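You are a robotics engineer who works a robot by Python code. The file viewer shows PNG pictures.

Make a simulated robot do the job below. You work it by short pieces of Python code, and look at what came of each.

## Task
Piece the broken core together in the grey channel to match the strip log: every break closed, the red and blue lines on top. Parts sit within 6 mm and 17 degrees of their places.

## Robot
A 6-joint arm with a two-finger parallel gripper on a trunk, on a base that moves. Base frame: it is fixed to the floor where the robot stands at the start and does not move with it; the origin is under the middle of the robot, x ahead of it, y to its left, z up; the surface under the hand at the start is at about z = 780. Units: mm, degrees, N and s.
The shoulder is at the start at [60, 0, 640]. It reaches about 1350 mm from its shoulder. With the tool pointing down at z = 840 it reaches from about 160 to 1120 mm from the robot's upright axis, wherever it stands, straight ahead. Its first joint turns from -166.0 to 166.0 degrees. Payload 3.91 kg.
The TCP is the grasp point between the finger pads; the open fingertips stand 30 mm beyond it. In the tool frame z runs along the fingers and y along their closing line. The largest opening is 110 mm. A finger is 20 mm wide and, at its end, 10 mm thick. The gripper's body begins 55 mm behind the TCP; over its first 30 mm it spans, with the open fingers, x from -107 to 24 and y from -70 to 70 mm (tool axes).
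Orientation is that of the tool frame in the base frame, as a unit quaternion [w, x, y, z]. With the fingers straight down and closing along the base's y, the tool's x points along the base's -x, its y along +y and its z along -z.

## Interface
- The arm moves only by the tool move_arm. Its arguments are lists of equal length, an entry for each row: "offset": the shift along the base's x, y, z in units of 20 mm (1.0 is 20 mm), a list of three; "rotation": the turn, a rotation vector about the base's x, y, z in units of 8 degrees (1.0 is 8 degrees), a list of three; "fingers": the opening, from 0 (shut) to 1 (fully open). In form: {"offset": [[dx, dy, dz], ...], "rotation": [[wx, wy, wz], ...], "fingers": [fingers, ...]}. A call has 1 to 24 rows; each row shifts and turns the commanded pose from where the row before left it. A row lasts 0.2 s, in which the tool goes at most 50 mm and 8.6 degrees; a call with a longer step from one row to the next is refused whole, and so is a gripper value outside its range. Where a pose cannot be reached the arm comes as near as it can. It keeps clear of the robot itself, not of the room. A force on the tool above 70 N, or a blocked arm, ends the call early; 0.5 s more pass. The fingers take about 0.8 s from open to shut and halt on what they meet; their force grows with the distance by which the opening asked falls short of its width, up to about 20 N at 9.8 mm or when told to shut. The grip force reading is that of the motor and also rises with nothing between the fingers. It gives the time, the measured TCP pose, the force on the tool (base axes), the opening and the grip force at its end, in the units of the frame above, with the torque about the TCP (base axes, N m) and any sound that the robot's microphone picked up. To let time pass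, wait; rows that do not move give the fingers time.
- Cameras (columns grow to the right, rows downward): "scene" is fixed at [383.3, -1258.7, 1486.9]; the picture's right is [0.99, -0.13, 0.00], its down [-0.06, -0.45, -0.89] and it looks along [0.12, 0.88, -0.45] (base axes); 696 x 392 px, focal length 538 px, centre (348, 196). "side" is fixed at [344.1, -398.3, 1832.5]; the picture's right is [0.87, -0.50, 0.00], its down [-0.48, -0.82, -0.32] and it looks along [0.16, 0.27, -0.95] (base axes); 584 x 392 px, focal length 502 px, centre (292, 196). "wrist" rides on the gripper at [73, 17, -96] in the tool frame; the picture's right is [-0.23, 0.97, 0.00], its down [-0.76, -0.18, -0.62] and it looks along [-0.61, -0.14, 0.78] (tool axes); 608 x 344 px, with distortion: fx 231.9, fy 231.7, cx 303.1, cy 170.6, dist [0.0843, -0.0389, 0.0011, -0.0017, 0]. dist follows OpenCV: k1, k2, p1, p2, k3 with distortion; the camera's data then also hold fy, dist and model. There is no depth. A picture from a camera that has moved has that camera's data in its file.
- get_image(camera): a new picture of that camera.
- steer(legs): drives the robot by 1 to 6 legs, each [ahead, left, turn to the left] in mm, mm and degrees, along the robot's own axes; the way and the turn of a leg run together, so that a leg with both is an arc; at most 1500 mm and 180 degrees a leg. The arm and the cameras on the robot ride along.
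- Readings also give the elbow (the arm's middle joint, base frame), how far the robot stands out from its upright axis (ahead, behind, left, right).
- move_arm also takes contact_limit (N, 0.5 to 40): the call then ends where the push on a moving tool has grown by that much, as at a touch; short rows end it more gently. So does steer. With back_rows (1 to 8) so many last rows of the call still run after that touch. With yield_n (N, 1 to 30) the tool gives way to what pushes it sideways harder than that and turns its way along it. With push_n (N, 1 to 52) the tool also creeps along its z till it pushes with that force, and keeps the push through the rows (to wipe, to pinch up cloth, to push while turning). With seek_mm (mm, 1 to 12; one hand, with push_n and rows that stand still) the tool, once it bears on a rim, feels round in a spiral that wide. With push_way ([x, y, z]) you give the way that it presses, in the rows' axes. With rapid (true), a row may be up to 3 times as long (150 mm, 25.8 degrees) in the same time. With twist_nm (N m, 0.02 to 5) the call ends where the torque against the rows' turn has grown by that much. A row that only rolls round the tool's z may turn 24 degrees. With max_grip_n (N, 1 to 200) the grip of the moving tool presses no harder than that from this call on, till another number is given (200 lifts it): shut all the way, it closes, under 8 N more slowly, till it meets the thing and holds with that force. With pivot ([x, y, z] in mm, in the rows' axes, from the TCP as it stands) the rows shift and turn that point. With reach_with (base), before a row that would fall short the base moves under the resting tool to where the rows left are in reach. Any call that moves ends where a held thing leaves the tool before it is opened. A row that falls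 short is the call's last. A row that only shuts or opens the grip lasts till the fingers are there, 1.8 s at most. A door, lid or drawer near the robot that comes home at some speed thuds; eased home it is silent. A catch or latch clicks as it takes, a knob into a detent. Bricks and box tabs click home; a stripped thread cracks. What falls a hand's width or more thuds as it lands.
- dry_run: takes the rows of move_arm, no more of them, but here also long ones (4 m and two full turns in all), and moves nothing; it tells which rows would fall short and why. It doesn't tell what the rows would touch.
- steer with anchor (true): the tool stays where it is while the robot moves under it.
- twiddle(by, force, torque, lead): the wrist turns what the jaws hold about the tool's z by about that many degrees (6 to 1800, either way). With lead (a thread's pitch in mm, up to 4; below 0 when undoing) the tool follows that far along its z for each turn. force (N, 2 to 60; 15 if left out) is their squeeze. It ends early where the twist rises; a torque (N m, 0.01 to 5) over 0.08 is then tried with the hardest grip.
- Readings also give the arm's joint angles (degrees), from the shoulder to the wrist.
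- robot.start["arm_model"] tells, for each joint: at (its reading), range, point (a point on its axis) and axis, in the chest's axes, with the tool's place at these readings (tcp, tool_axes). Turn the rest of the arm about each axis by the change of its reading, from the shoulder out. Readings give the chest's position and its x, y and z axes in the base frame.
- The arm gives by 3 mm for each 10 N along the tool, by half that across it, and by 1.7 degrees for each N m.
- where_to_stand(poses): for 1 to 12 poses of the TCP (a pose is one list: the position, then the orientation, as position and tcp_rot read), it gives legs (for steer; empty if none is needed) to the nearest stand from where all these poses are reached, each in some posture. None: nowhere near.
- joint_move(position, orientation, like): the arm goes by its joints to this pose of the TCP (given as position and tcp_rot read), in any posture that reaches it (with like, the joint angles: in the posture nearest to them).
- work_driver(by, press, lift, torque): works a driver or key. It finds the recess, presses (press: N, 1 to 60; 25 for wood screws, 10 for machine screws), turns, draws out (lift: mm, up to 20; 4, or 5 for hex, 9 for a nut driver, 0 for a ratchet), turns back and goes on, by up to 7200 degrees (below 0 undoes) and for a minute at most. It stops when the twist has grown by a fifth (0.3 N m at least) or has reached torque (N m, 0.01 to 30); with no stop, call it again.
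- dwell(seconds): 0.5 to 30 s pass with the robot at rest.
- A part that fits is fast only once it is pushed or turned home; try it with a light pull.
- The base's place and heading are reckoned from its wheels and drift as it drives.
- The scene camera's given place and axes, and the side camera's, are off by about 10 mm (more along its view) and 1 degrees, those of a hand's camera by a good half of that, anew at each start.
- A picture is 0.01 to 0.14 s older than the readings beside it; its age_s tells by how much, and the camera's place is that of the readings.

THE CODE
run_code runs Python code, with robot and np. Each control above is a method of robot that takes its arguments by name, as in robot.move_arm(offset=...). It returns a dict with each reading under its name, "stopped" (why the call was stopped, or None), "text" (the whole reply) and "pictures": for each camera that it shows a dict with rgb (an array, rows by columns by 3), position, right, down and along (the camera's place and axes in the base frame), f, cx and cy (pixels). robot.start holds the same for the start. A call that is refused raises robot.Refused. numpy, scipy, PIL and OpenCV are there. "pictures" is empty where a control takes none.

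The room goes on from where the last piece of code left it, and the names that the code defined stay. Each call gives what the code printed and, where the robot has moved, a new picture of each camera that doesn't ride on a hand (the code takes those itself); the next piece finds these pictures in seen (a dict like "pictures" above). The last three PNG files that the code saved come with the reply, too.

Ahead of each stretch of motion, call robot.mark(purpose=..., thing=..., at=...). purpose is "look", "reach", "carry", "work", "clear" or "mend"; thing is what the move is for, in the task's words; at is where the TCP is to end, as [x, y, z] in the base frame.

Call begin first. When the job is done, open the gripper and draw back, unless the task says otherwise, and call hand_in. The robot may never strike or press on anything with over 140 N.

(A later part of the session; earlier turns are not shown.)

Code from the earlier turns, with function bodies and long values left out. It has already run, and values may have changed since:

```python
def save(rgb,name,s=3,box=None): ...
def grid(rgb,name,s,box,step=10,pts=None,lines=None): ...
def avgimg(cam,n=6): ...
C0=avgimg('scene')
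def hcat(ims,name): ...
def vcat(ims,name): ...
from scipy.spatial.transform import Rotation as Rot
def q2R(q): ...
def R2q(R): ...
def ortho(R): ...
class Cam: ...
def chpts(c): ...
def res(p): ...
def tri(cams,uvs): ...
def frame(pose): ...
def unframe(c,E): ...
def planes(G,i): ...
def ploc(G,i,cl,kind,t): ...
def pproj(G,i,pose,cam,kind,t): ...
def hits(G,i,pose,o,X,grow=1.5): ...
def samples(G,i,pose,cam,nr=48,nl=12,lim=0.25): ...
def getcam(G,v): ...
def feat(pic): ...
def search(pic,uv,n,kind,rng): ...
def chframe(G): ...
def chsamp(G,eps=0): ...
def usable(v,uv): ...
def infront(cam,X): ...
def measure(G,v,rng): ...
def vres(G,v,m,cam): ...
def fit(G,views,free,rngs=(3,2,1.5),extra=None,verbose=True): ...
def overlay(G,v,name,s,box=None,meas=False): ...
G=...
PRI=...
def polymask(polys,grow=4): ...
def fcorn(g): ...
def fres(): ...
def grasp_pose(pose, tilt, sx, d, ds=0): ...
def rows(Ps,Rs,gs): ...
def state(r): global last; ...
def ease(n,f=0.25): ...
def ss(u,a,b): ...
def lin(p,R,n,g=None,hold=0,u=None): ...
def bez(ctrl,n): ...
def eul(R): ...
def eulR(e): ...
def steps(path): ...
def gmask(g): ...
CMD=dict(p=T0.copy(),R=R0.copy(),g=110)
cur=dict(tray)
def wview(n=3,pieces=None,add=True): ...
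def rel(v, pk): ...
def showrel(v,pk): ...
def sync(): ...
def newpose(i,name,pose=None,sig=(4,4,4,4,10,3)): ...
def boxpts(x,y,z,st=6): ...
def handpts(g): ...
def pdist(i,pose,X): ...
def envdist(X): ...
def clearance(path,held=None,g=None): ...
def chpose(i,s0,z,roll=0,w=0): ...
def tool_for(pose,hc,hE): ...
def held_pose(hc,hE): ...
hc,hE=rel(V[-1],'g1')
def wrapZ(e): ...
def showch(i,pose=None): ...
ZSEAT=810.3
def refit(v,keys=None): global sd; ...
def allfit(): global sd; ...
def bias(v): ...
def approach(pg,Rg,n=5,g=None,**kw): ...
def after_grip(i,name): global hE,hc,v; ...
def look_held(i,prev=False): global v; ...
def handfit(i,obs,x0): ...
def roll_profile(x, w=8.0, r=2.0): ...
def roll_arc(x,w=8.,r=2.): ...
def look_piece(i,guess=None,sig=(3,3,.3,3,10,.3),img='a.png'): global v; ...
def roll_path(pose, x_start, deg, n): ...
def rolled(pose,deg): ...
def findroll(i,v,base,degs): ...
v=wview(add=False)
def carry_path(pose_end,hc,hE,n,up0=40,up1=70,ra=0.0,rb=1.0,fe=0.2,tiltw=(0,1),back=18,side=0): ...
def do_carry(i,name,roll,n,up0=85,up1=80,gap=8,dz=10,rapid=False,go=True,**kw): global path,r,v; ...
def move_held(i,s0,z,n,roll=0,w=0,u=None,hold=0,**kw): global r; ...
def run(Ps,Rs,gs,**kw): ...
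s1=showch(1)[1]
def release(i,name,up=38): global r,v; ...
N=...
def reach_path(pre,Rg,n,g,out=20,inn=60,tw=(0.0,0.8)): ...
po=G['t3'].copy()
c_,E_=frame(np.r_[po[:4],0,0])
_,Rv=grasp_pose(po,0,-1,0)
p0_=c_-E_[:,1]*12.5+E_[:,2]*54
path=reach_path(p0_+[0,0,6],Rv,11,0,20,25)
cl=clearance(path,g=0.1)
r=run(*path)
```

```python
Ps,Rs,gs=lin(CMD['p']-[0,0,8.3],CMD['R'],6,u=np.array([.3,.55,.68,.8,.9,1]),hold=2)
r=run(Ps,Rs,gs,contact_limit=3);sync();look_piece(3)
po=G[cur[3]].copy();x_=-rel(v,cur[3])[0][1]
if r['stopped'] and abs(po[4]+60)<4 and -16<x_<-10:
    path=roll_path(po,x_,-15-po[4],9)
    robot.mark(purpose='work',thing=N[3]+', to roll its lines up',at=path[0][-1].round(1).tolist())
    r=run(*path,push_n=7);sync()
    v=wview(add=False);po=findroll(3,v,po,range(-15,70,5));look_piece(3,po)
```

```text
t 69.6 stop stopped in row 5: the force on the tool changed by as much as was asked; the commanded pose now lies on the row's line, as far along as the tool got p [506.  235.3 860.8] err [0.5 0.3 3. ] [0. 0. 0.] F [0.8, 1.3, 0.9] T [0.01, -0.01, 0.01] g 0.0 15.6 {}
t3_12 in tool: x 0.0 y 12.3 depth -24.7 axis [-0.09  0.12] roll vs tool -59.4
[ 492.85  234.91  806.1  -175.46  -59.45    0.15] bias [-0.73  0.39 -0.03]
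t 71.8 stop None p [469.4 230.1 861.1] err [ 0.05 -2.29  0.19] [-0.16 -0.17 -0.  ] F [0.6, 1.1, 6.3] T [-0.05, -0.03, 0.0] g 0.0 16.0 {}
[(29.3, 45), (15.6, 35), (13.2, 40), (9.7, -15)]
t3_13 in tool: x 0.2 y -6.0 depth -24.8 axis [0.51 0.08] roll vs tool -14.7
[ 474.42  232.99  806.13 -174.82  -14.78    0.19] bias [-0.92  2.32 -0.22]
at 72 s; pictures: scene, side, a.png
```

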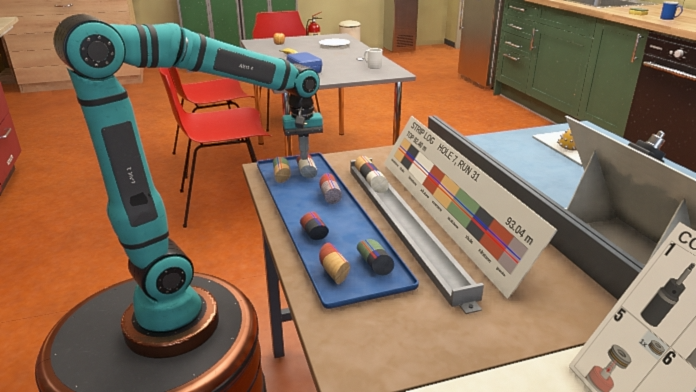

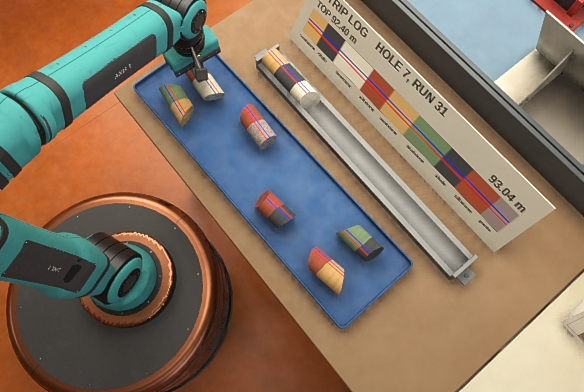

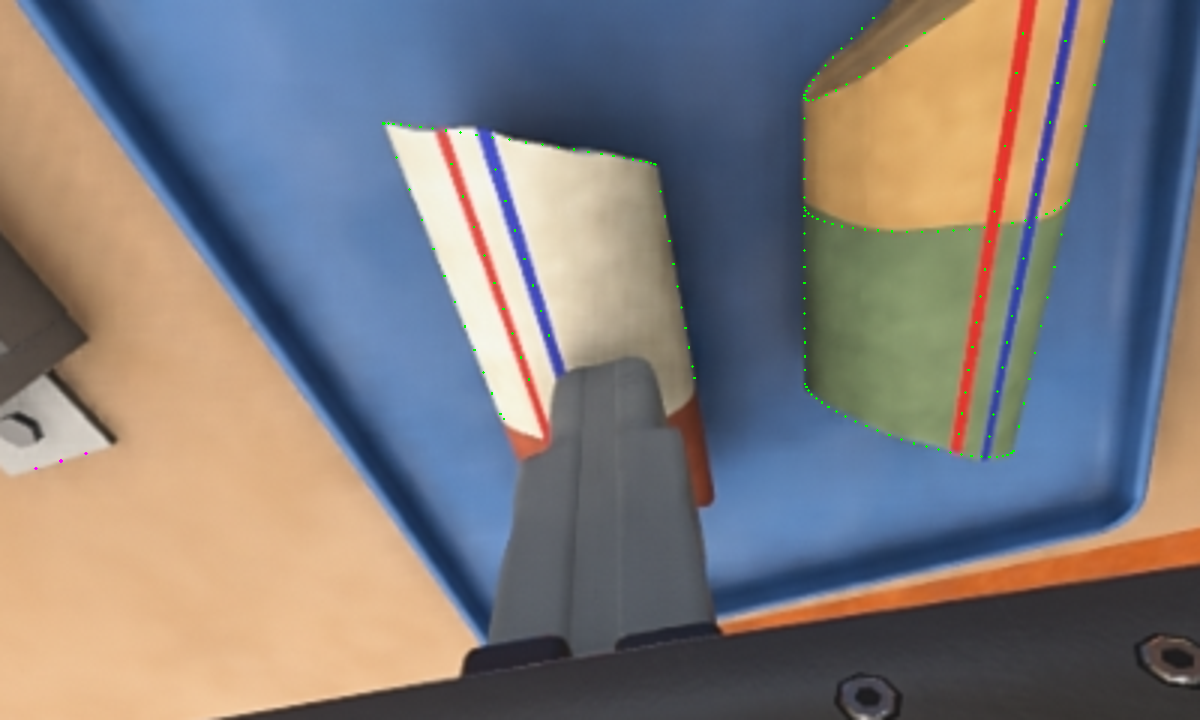

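```python
po=G[cur[3]].copy();po[5]=0;pg,Rg=grasp_pose(po,-15,-1,7.3)
robot.mark(purpose='reach',thing=N[3],at=pg.round(1).tolist())
p_=CMD['p'].copy();t_=pg-Rg[:,2]*39-bias(v)*.5;q_=p_+[0,0,7.5]
uu=ease(4);rv=Rot.from_matrix(Rg@CMD['R'].T).as_rotvec()
path=([p_+[0,0,1],p_+[0,0,2.3],p_+[0,0,3.8],p_+[0,0,5.6],q_]+[q_+(t_-q_)*u for u in uu],[CMD['R']]*5+[Rot.from_rotvec(rv*u).as_matrix()@CMD['R'] for u in uu],[0]*6+[56]*3)
print(clearance(([pg],[Rg],[56])))
r=run(*path);sync()
v=wview(add=False);po2=findroll(3,v,po,range(-90,40,5));look_piece(3,po2)
def go_grip(i,tilt,sx,d,n=5,lo=5.8,hi=8.6):
    global r
    po=G[cur[i]].copy();po[5]=0;pg,Rg=grasp_pose(po,tilt,sx,d)
    r=approach(pg-bias(v),Rg,n);look_piece(i);c_,_=rel(v,cur[i])
    if abs(c_[1])<1.8 and lo<30-c_[2]<hi:
        r=run([CMD['p']],[CMD['R']],[0]);sync();after_grip(i,'g%d'%i);return True
    return False
if abs(G[cur[3]][4]+15)<3: ok=go_grip(3,-15,-1,7.3)
```

```text
{'fing-tray': (6.5, 0), 'fing-P3': (4.2, 0), 'fing-P5': (11.7, 0)}
t 74.1 stop None p [490.2 235.9 862.9] err [-0.59  2.63 -2.93] [ 0.14 -0.1   0.2 ] F [-0.3, -0.3, 0.3] T [0.01, 0.01, 0.0] g 55.8 0.1 {}
[(63.6, 5), (51.4, 0), (29.1, 10), (28.2, -5)]
t3_14 in tool: x 2.3 y 0.5 depth -29.2 axis [-0.24  0.14] roll vs tool 0.0
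[ 474.24  233.09  806.02 -175.24  -14.79   -0.04] bias [-0.58  0.67  0.22]
t 75.6 stop None p [481.6 234.7 829.1] err [0.92 1.8  1.37] [-0.    0.04 -0.43] F [0.6, -0.2, 0.0] T [0.01, -0.01, 0.04] g 55.8 0.0 {}
t3_15 in tool: x 0.8 y -0.1 depth 5.9 axis [0.86 0.29] roll vs tool -0.1
[ 474.56  233.03  806.06 -175.01  -15.24    0.03] bias [-0.9  -0.45  0.26]
t 76.7 stop None p [481.9 234.6 828.9] err [ 0.3 -0.1 -0.2] [-0.01  0.16 -0.  ] F [0.1, 1.4, 0.5] T [0.0, -0.04, 0.03] g 47.3 20.5 {'mean force': [0.16, 0.61, 0.71]}
g3 in tool: x 0.6 y -0.3 depth 5.8 axis [ 1.03 -0.23] roll vs tool 0.1
at 77 s; pictures: scene, side, a.png
```

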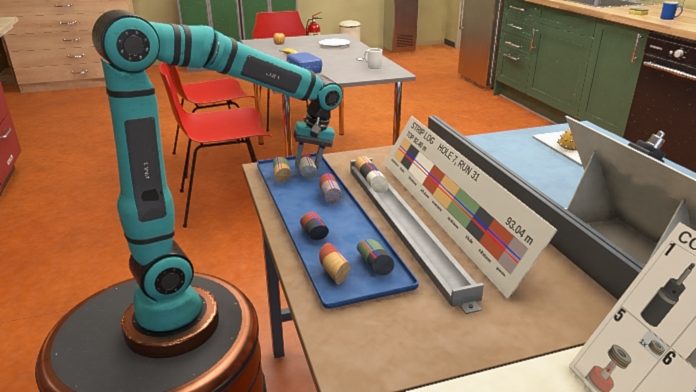

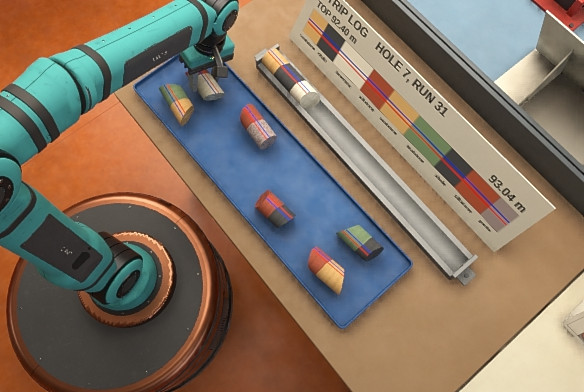

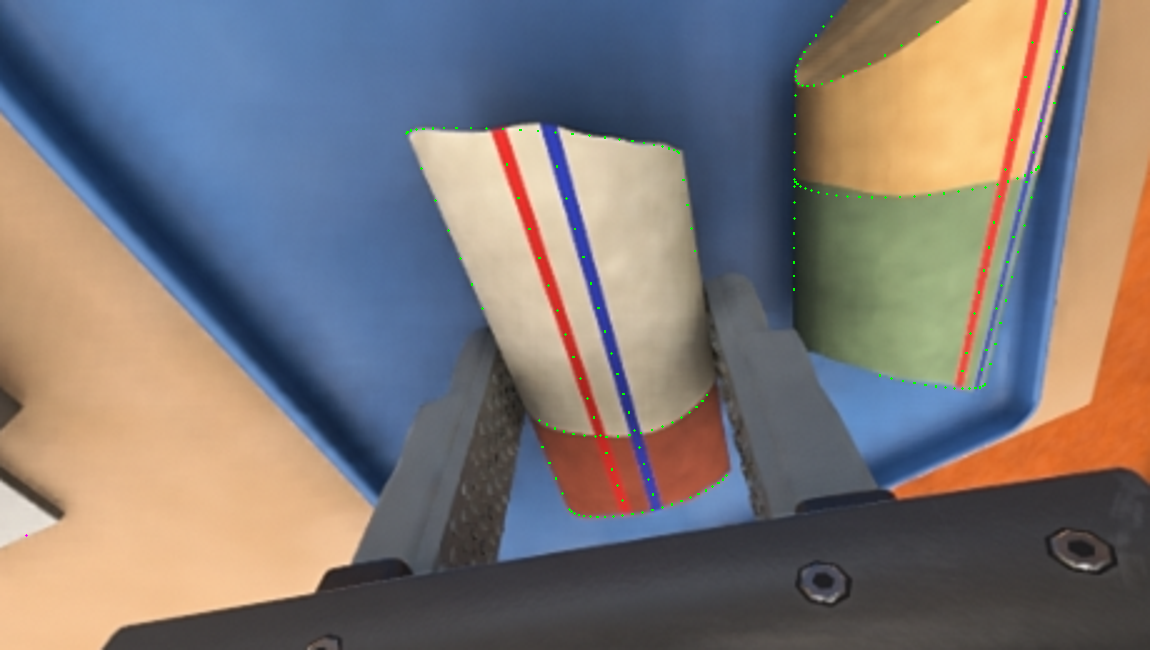

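```python
def lift(i,dz,n,dyaw=0,dxy=(0,0),tw=(0,0.9)):
    global r,hc,hE
    s1=showch(i-1)[1]
    robot.mark(purpose='carry',thing=N[i],at=tool_for(chpose(i,s1,ZSEAT,0),hc,hE)[0].round(1).tolist())
    q=held_pose(hc,hE);uu=ease(n,.4);tt=(np.arange(n)+1)/n
    PR=[tool_for(q+np.array([dxy[0]*u*u,dxy[1]*u*u,dz*u,dyaw*ss(t,.4,1),-q[4]*ss(t,*tw),0]),hc,hE) for u,t in zip(uu,tt)]
    path=([x[0] for x in PR],[x[1] for x in PR],[0]*n);print(steps(path),clearance(path,(i,hc,hE)))
    r=run(*path);sync();look_held(i);c_,E_=rel(v,cur[i]);good=not r['stopped'] and abs(c_[2]-hc[2])<0.8 and last['grip_width']>45
    if good: hc,hE=c_,E_
    return good
print(lift(3,50,7,-8,(10,-6)))
ok=do_carry(3,N[3],0,24,up0=15,up1=75,fe=0.12,rb=0.95,back=30,dz=22,gap=8,go=False)
```

```text
P2 s 85.0..154.4 w 0.2 z 810.2 yaw -0.2 roll -0.1 pitch 0.2
(np.float64(10.3), np.float64(4.0)) {'fing-tray': (11.7, 0), 'fing-P5': (17.8, 0), 'held-tray': (1.5, 0)}
t 78.7 stop None p [483.9 226.1 879.1] err [-1.77 -1.95 -0.58] [0.14 0.18 0.11] F [0.0, 0.5, -4.1] T [0.04, 0.0, 0.0] g 47.3 19.8 {}
h3_6 in tool: x 0.6 y -0.2 depth 6.0 axis [ 1.09 -0.3 ] roll vs tool -0.1
P2 s 85.0..154.4 w 0.2 z 810.2 yaw -0.2 roll -0.1 pitch 0.2
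P3 s -76.2..14.4 w -154.0 z 855.0 yaw 167.9 roll -0.5 pitch 0.7
bias [ 0.07 -0.08 -0.08]
True
P2 s 85.0..154.4 w 0.2 z 810.2 yaw -0.2 roll -0.1 pitch 0.2
(np.float64(17.4), np.float64(8.1)) {'held-rail': (12.6, 23), 'held-P2': (14.0, 23)}
every row is in reach
NOT RUN {}
at 79 s; pictures: scene, side, a.png
```

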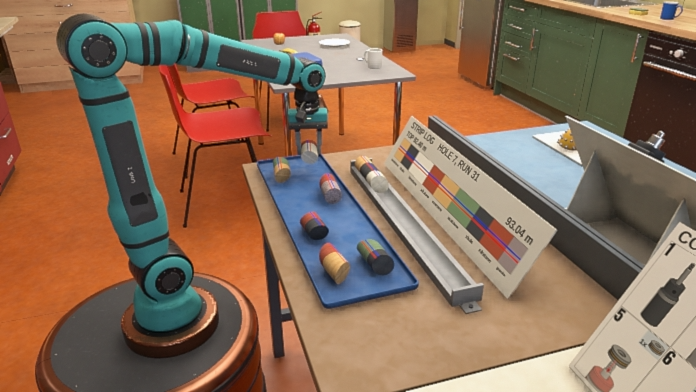

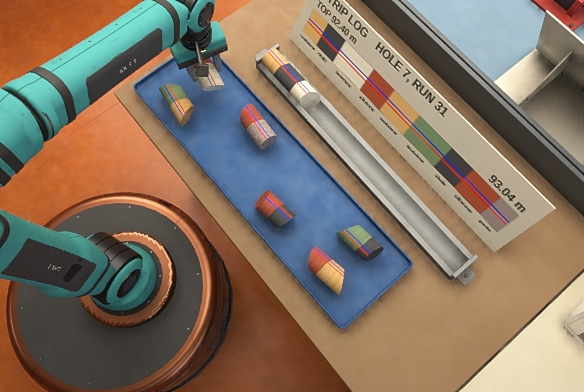

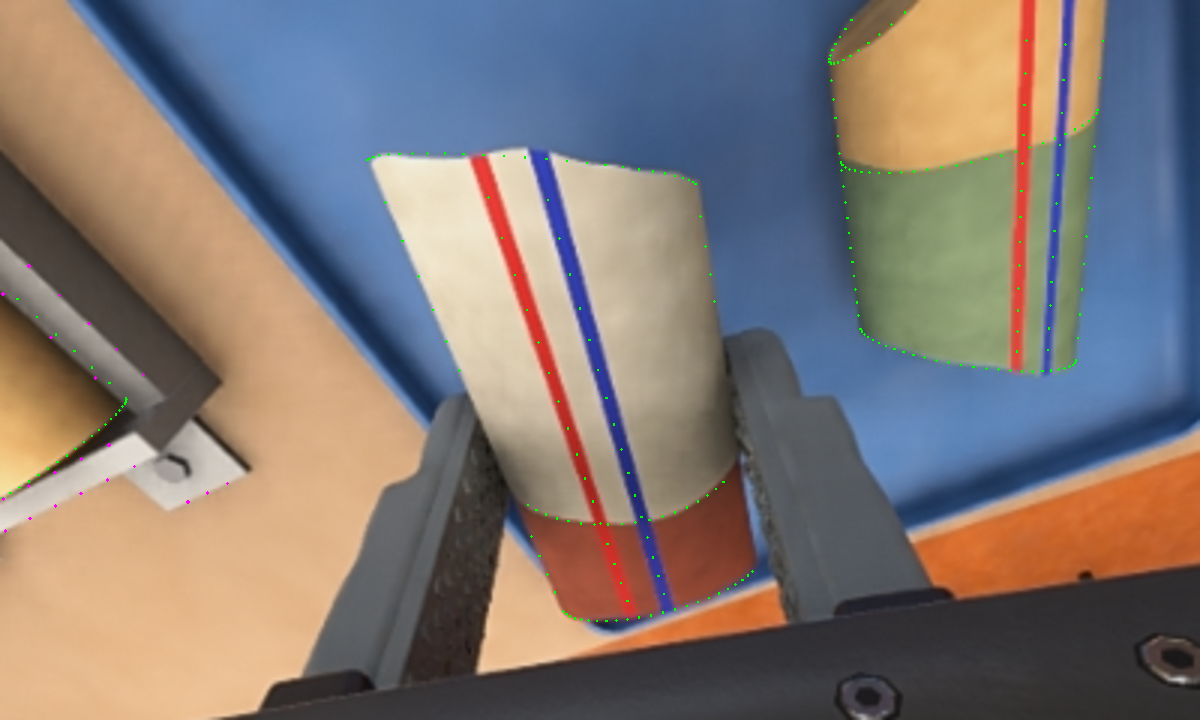

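```python
ok=do_carry(3,N[3],0,24,up0=15,up1=85,fe=0.12,rb=0.94,back=30,dz=12,gap=6)
```

```text
P2 s 85.0..154.4 w 0.2 z 810.2 yaw -0.2 roll -0.1 pitch 0.2
(np.float64(17.7), np.float64(8.2)) {'fing-rail': (14.7, 23), 'held-tray': (15.8, 23), 'held-rail': (6.3, 23), 'held-P2': (9.1, 23)}
every row is in reach
t 84.0 stop None p [674.5  15.3 847.2] err [-0.06 -1.06  0.87] [0.17 0.49 0.12] F [0.0, -0.1, -3.6] T [-0.02, -0.02, -0.01] g 47.3 20.1 {}
[-1.2, 4.4, 0.0, 108.7, 0.5, 67.2, 82.7]
h3_7 in tool: x 0.7 y -0.3 depth 5.9 axis [ 1.19 -0.18] roll vs tool 0.3
P2 s 85.0..154.4 w 0.2 z 810.2 yaw -0.2 roll -0.1 pitch 0.2
P3 s 161.2..251.8 w -0.3 z 823.4 yaw 0.1 roll 0.7 pitch -0.4
bias [0.23 0.08 0.21]
at 84 s; pictures: scene, side, a.png
```

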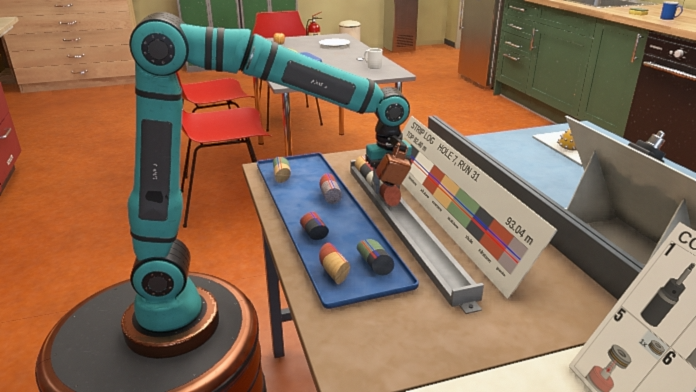

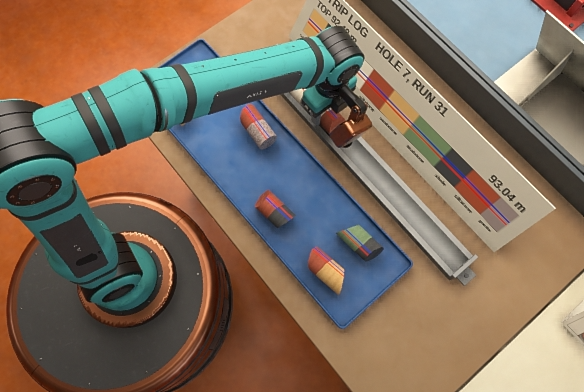

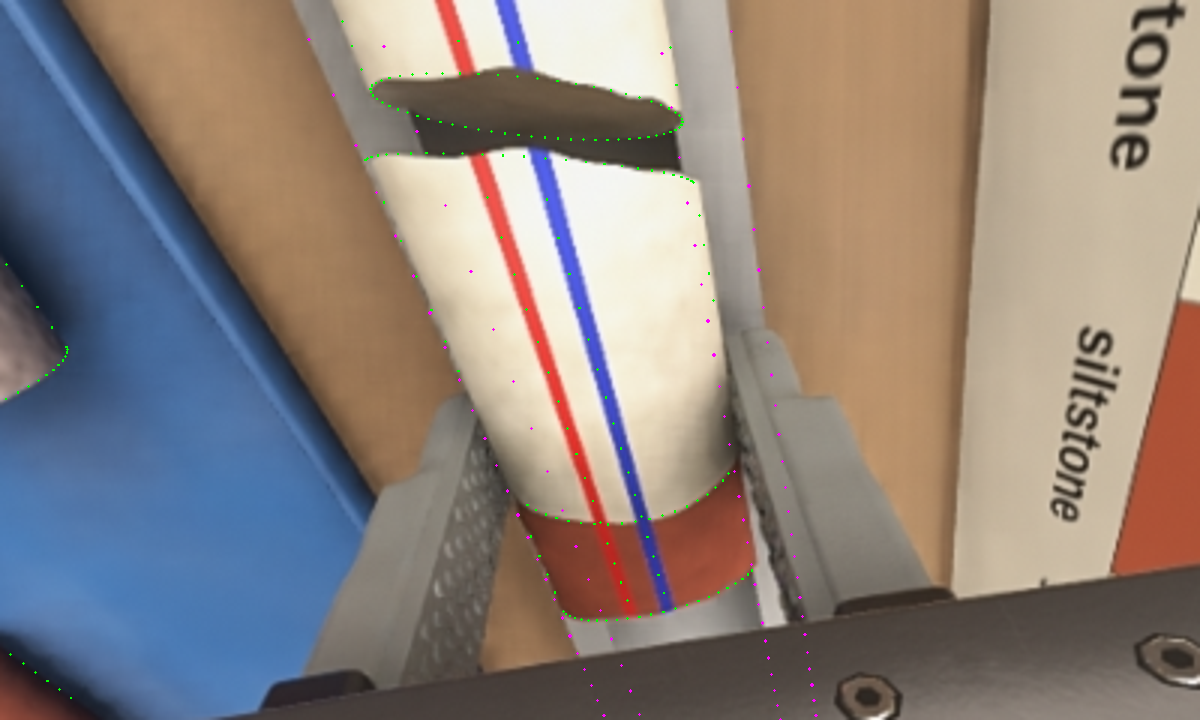

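```python
def seat(i,roll=0):
    s1=showch(i-1)[1]
    move_held(i,s1+2.5,ZSEAT+1.0,4,roll,hold=1,contact_limit=4)
    s0=showch(i)[0];z=G[cur[i]][2]
    if 0.3<s0-s1<5.5 and z<ZSEAT+3:
        move_held(i,s1-0.1,ZSEAT+0.5,4,roll,hold=3,contact_limit=6)
    grid(v['pic']['rgb'],'b.png',4,(190,0,410,230),0)
seat(3)
```

```text
P2 s 85.0..154.4 w 0.2 z 810.2 yaw -0.2 roll -0.1 pitch 0.2
t 85.2 stop None p [672.6  17.9 837.1] err [-1.34 -1.71  1.96] [ 0.13 -0.08  0.11] F [0.5, -0.2, -3.7] T [-0.01, -0.01, 0.02] g 47.3 20.0 {}
h3_8 in tool: x 0.6 y -0.2 depth 5.9 axis [ 1.07 -0.35] roll vs tool -0.1
P2 s 85.0..154.4 w 0.2 z 810.2 yaw -0.2 roll -0.1 pitch 0.2
P3 s 156.7..247.3 w -0.2 z 811.7 yaw -0.0 roll -0.2 pitch 0.0
bias [ 1.09  2.08 -1.26]
P3 s 156.7..247.3 w -0.2 z 811.7 yaw -0.0 roll -0.2 pitch 0.0
t 86.8 stop None p [672.6  21.7 834.3] err [ 0.1   1.41 -1.89] [-0.28 -0.03  0.2 ] F [-1.3, -2.3, 0.0] T [-0.15, -0.01, 0.15] g 47.3 20.1 {'mean force': [-0.78, -1.48, -0.56]}
h3_9 in tool: x 0.5 y -0.3 depth 5.7 axis [ 1.03 -0.46] roll vs tool -0.1
P2 s 85.0..154.4 w 0.2 z 810.2 yaw -0.2 roll -0.1 pitch 0.2
P3 s 154.6..245.2 w -0.0 z 810.0 yaw -0.0 roll -0.0 pitch 0.5
bias [ 1.02  0.67 -0.01]
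at 87 s; pictures: scene, side, a.png, b.png
```

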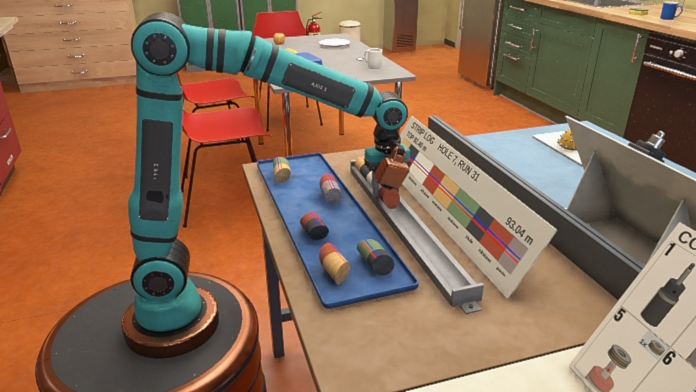

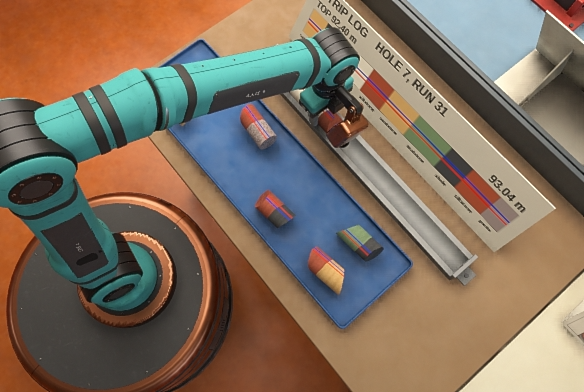

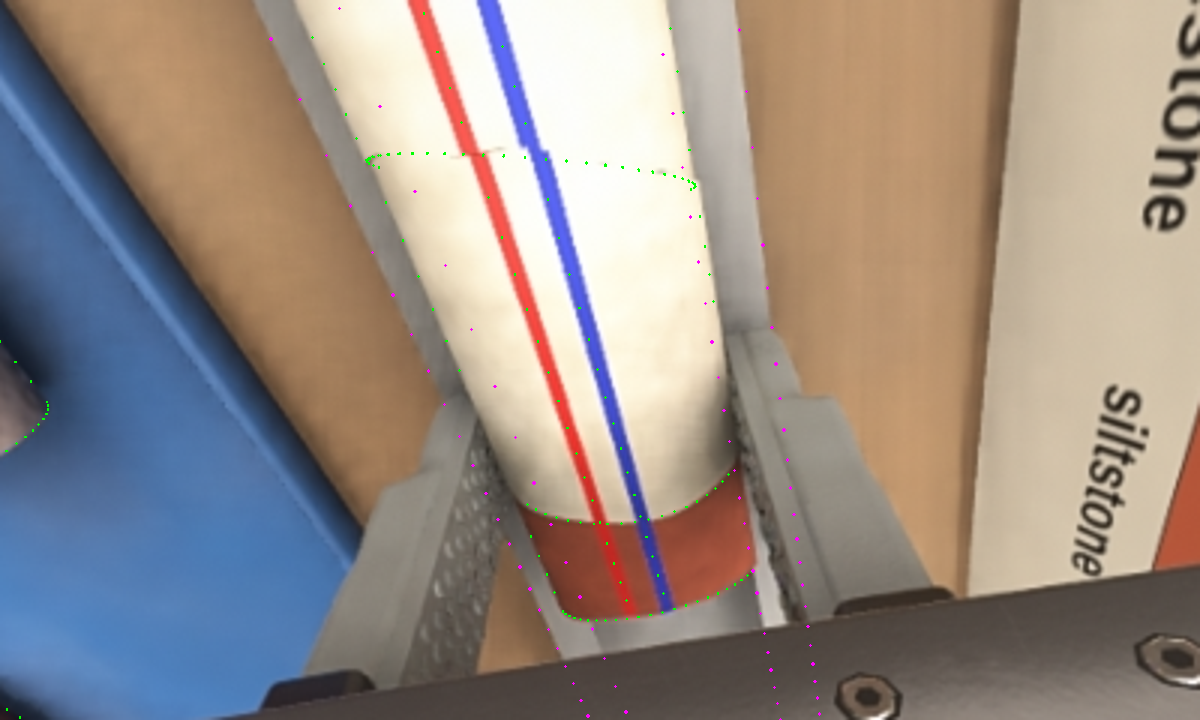

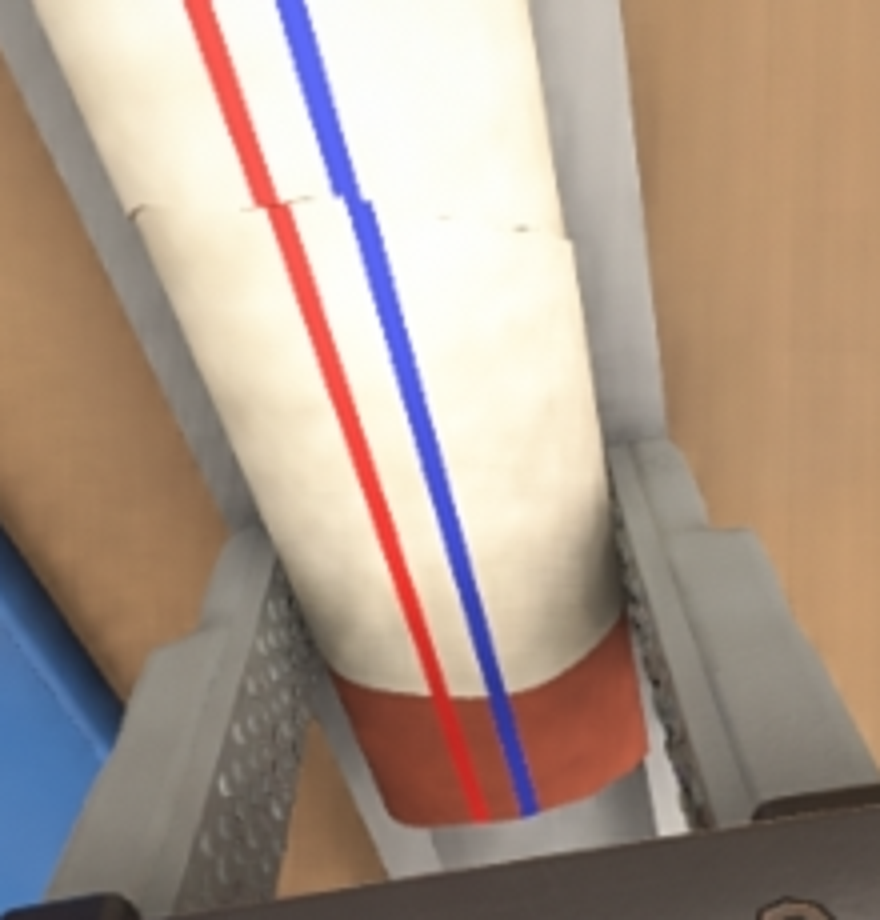

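```python
release(3,N[3])
def do_reach(i,tilt,sx,d,back,n,g,out=50,inn=80):
    global r,path
    po=G[cur[i]].copy();po[5]=0;pg,Rg=grasp_pose(po,tilt,sx,d)
    path=reach_path(pg-Rg[:,2]*back,Rg,n,g,out,inn);full=(path[0]+[pg],path[1]+[Rg],path[2]+[g])
    cl=clearance(full);dr=robot.dry_run(**rows(*full))['text'];print(steps(path),cl,dr)
    bad={k:x for k,x in cl.items() if 'tray' not in k and x[0]<(2 if k=='fing-P%d'%i and x[1]==n else 5)}
    if bad or 'every row' not in dr: print('NOT RUN',bad);return False
    robot.mark(purpose='reach',thing=N[i],at=pg.round(1).tolist())
    r=run(*path);sync();print(r['joint angles']);look_piece(i,img='b.png');return not r['stopped']
ok=do_reach(4,30,-1,5.5,21,16,53)
```

```text
t 89.5 stop None p [674.6  22.3 871.9] err [ 2.   0.6 -0.4] [-0.09  0.07 -0.09] F [0.1, 1.0, -0.3] T [-0.03, 0.01, -0.04] g 60.2 0.0 {}
P2 s 85.0..154.4 w 0.2 z 810.2 yaw -0.2 roll -0.1 pitch 0.2
P3 s 154.2..244.8 w -0.0 z 810.4 yaw -0.1 roll -0.1 pitch 0.5
[-0.41  1.4   0.5 ]
(np.float64(28.8), np.float64(3.7)) {'fing-tray': (0.7, 16), 'fing-P3': (19.4, 0), 'fing-P4': (2.7, 16), 'fing-P6': (10.7, 16), 'body-P6': (13.5, 16)} every row is in reach
t 94.0 stop None p [ 517.  -282.6  844.3] err [-1.36  0.29 -1.51] [-0.05 -0.46 -0.33] F [-0.8, -0.4, 0.8] T [0.02, -0.01, 0.0] g 53.1 0.0 {}
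[24.4, 4.5, 0.0, 112.0, -19.6, 86.2, 52.6]
t4_16 in tool: x -2.1 y -0.6 depth -13.1 axis [ 0.51 -0.06] roll vs tool 0.6
[ 496.77 -289.96  806.39   18.69   30.14   -0.06] bias [-0.22  1.52 -0.68]
at 94 s; pictures: scene, side, a.png, b.png
```

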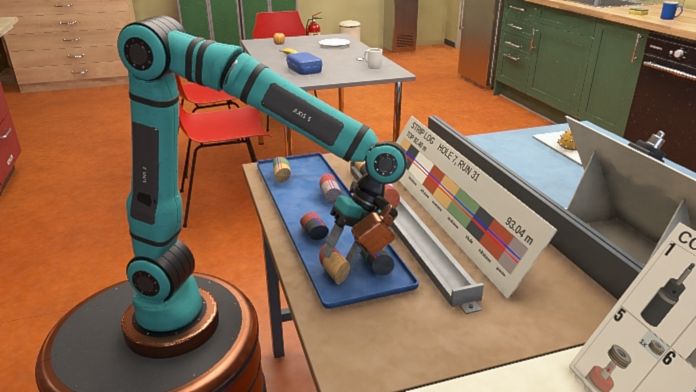

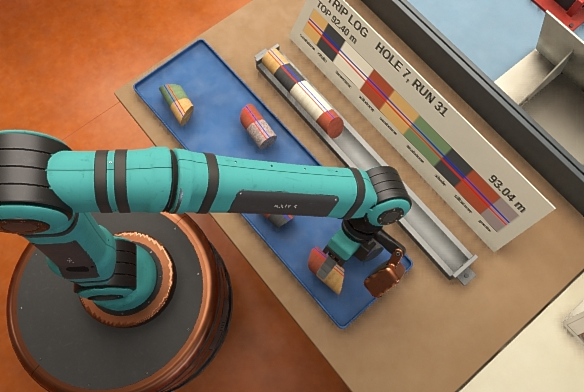

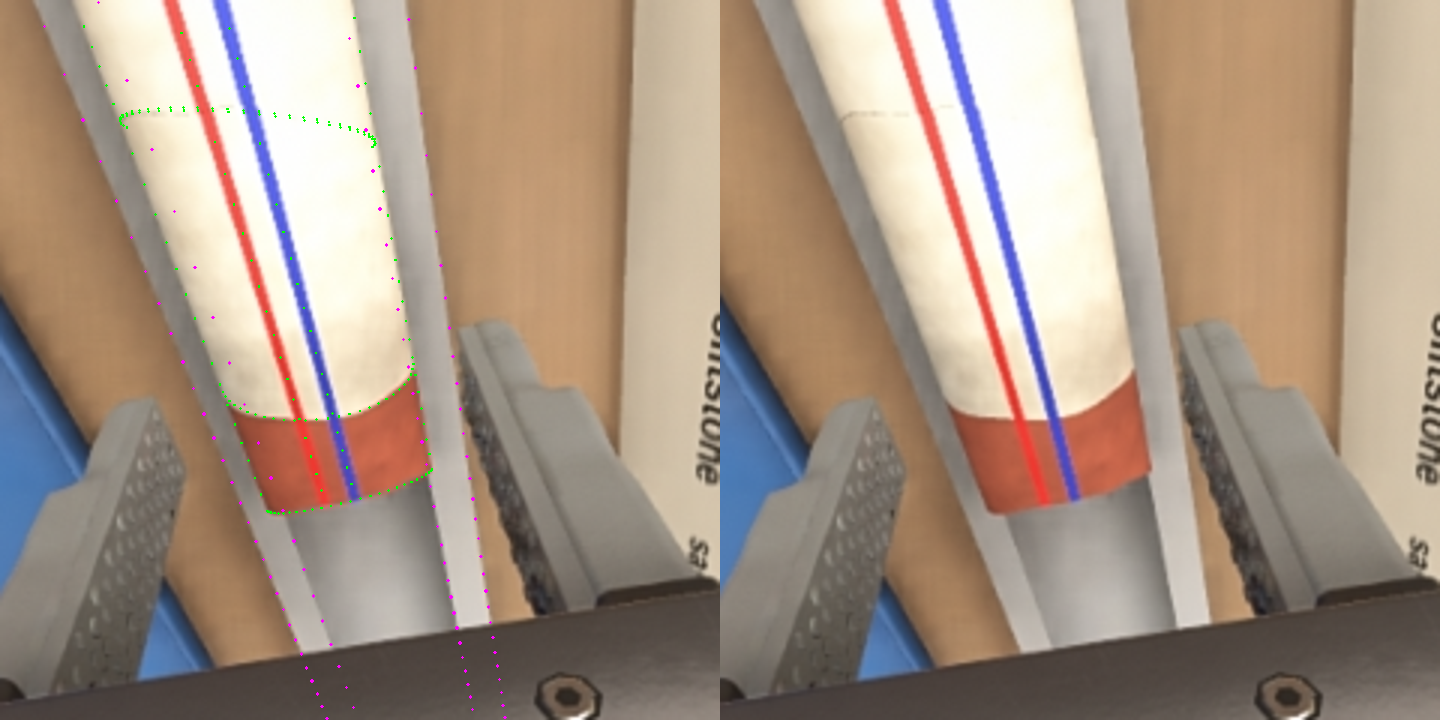

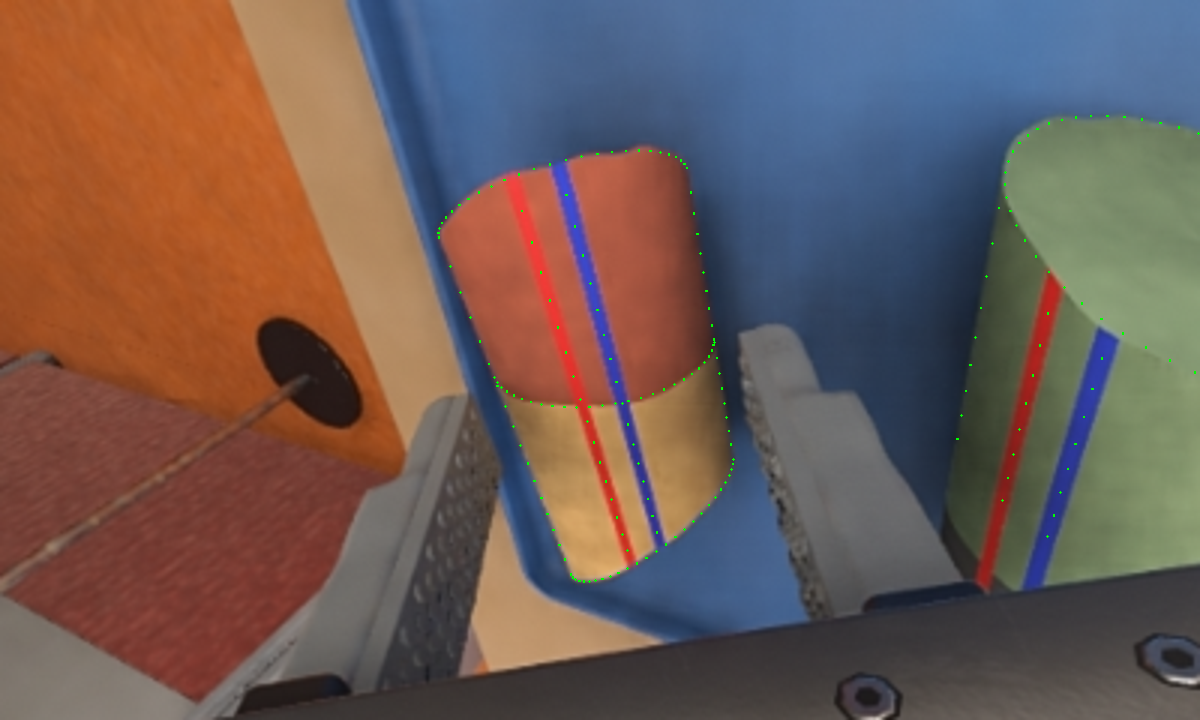

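```python
def grip30(i,tilt,sx):
    global r
    po=G[cur[i]].copy();po[5]=0;pg,Rg=grasp_pose(po,tilt,sx,4.8)
    r=approach(pg-bias(v),Rg,6,contact_limit=5);look_piece(i);c_,_=rel(v,cur[i])
    if abs(c_[1])<1.6 and 30-c_[2]>3:
        po=G[cur[i]].copy();po[5]=0;pg,Rg=grasp_pose(po,tilt,sx,6.8)
        Ps,Rs,gs=lin(pg-bias(v),Rg,3,49.7,hold=1,u=[.2,.65,1]);gs[-1]=0
        r=run(Ps,Rs,gs);sync();after_grip(i,'g%d'%i);return True
    return False
ok=grip30(4,29,-1)
```

```text
t 95.7 stop None p [ 509.7 -288.   828.6] err [ 1.14 -0.43 -0.51] [-0.24  0.19  0.03] F [-1.0, 0.8, 0.2] T [0.0, -0.01, -0.03] g 53.1 0.1 {}
t4_17 in tool: x 1.9 y -1.1 depth 2.8 axis [-0.1   0.31] roll vs tool 1.3
[ 496.29 -290.    806.4    18.56   30.47   -0.06] bias [0.61 0.78 1.02]
at 96 s; pictures: scene, side, a.png
```

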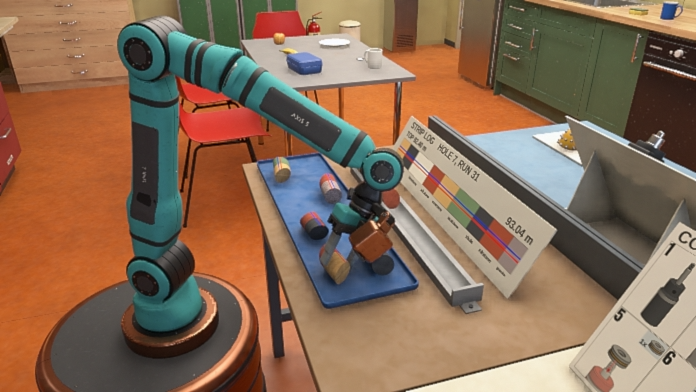

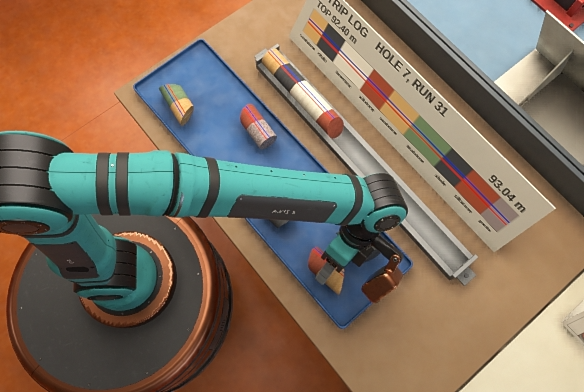

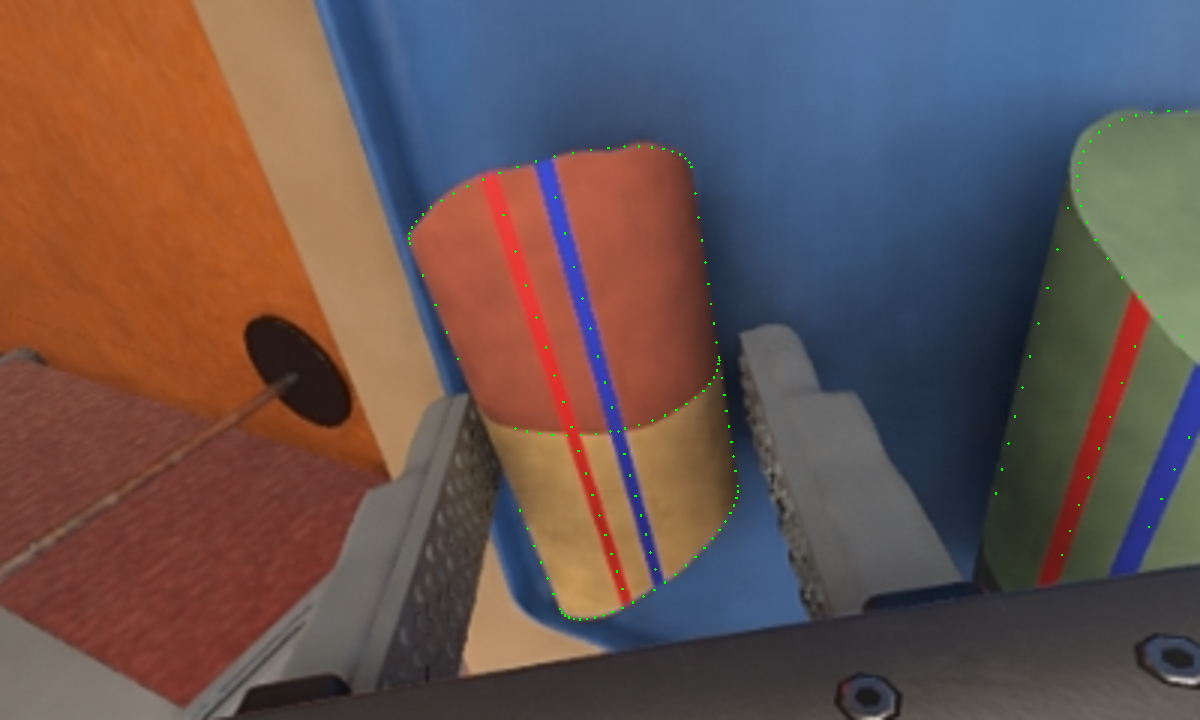

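```python
def finish30(i,tilt,sx):
    global r
    po=G[cur[i]].copy();po[5]=0;pg,Rg=grasp_pose(po,tilt,sx,6.7)
    r=run(*lin(pg-bias(v),Rg,3,50,u=[.35,.75,1]));sync();look_piece(i);c_,_=rel(v,cur[i])
    if abs(c_[1])<1.6 and 30-c_[2]>5:
        dd=np.clip(6.9-(30-c_[2]),0,1.2);p_=CMD['p']+CMD['R'][:,2]*dd
        r=run([p_,p_],[CMD['R']]*2,[0,0]);sync();after_grip(i,'g%d'%i);return True
    return False
ok=finish30(4,29,-1)
```

```text
t 96.6 stop None p [ 506.8 -288.   827.9] err [ 0.41 -0.81  2.15] [0.38 0.19 0.24] F [0.0, 0.4, 1.0] T [0.01, 0.02, -0.01] g 50.0 0.0 {}
t4_18 in tool: x 1.0 y 0.4 depth 6.4 axis [-0.39 -0.15] roll vs tool 1.6
[ 496.29 -290.1   806.48   18.55   30.47   -0.  ] bias [ 0.31  0.36 -0.59]
t 97.4 stop None p [ 506.5 -288.4  827.4] err [-0.08 -0.33 -0.09] [0.02 0.02 0.09] F [-0.5, -0.8, 2.2] T [-0.05, 0.03, -0.01] g 46.8 20.0 {}
g4 in tool: x 1.0 y -0.2 depth 6.3 axis [-0.27 -0.23] roll vs tool 1.1
at 97 s; pictures: scene, side, a.png
```

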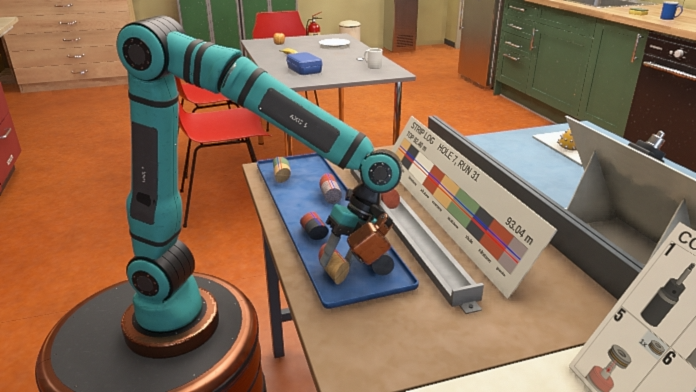

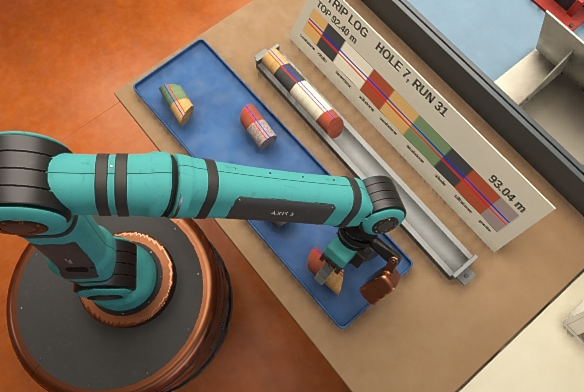

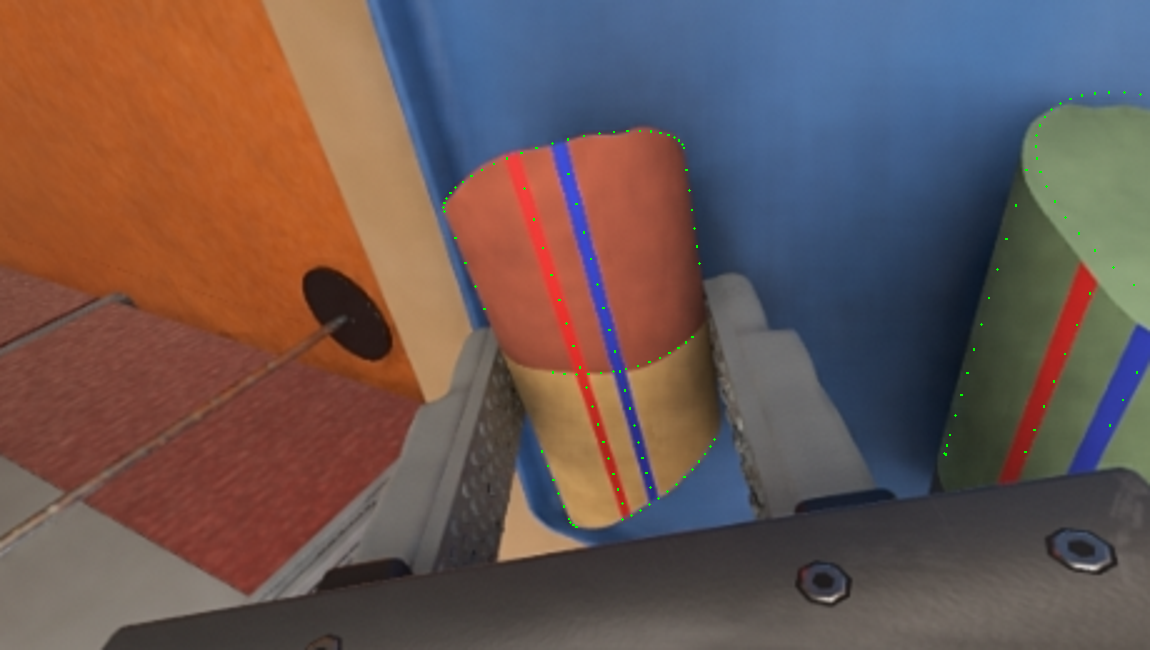

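```python
newpose(6,'t6b',None,(3,3,.5,3,10,.5));v['pieces']=dict(cur);refit(v,['t6b','g4']);print(G['t6'],G['t6b'],G['t4'],G['g4'],G[v['jit']]);showrel(v,'g4');showrel(v,'t6b');hc,hE=rel(v,'g4')
C2=avgimg('scene',4)
hcat([grid(C0['rgb'],None,10,(330,225,405,290),5),grid(C2['rgb'],None,10,(330,225,405,290),5)],'b.png')
overlay(G,v,'a.png',2.5);
```

```text
[ 589.38 -272.72  806.26   14.62  -30.4    -0.12] [ 587.43 -274.01  806.85   15.08  -27.9    -0.16] [ 496.81 -290.2   806.4    18.73   30.31   -0.08] [ 493.77 -291.82  807.2    18.63   30.22    0.08] [ 0.24 -0.24  0.19  0.03  0.01 -0.02]
g4 in tool: x 1.0 y -0.2 depth 6.3 axis [-0.29 -0.21] roll vs tool 1.1
t6b in tool: x -12.3 y 82.4 depth 52.0 axis [-3.27  1.73] roll vs tool -57.0
at 97 s; pictures: b.png, a.png
```

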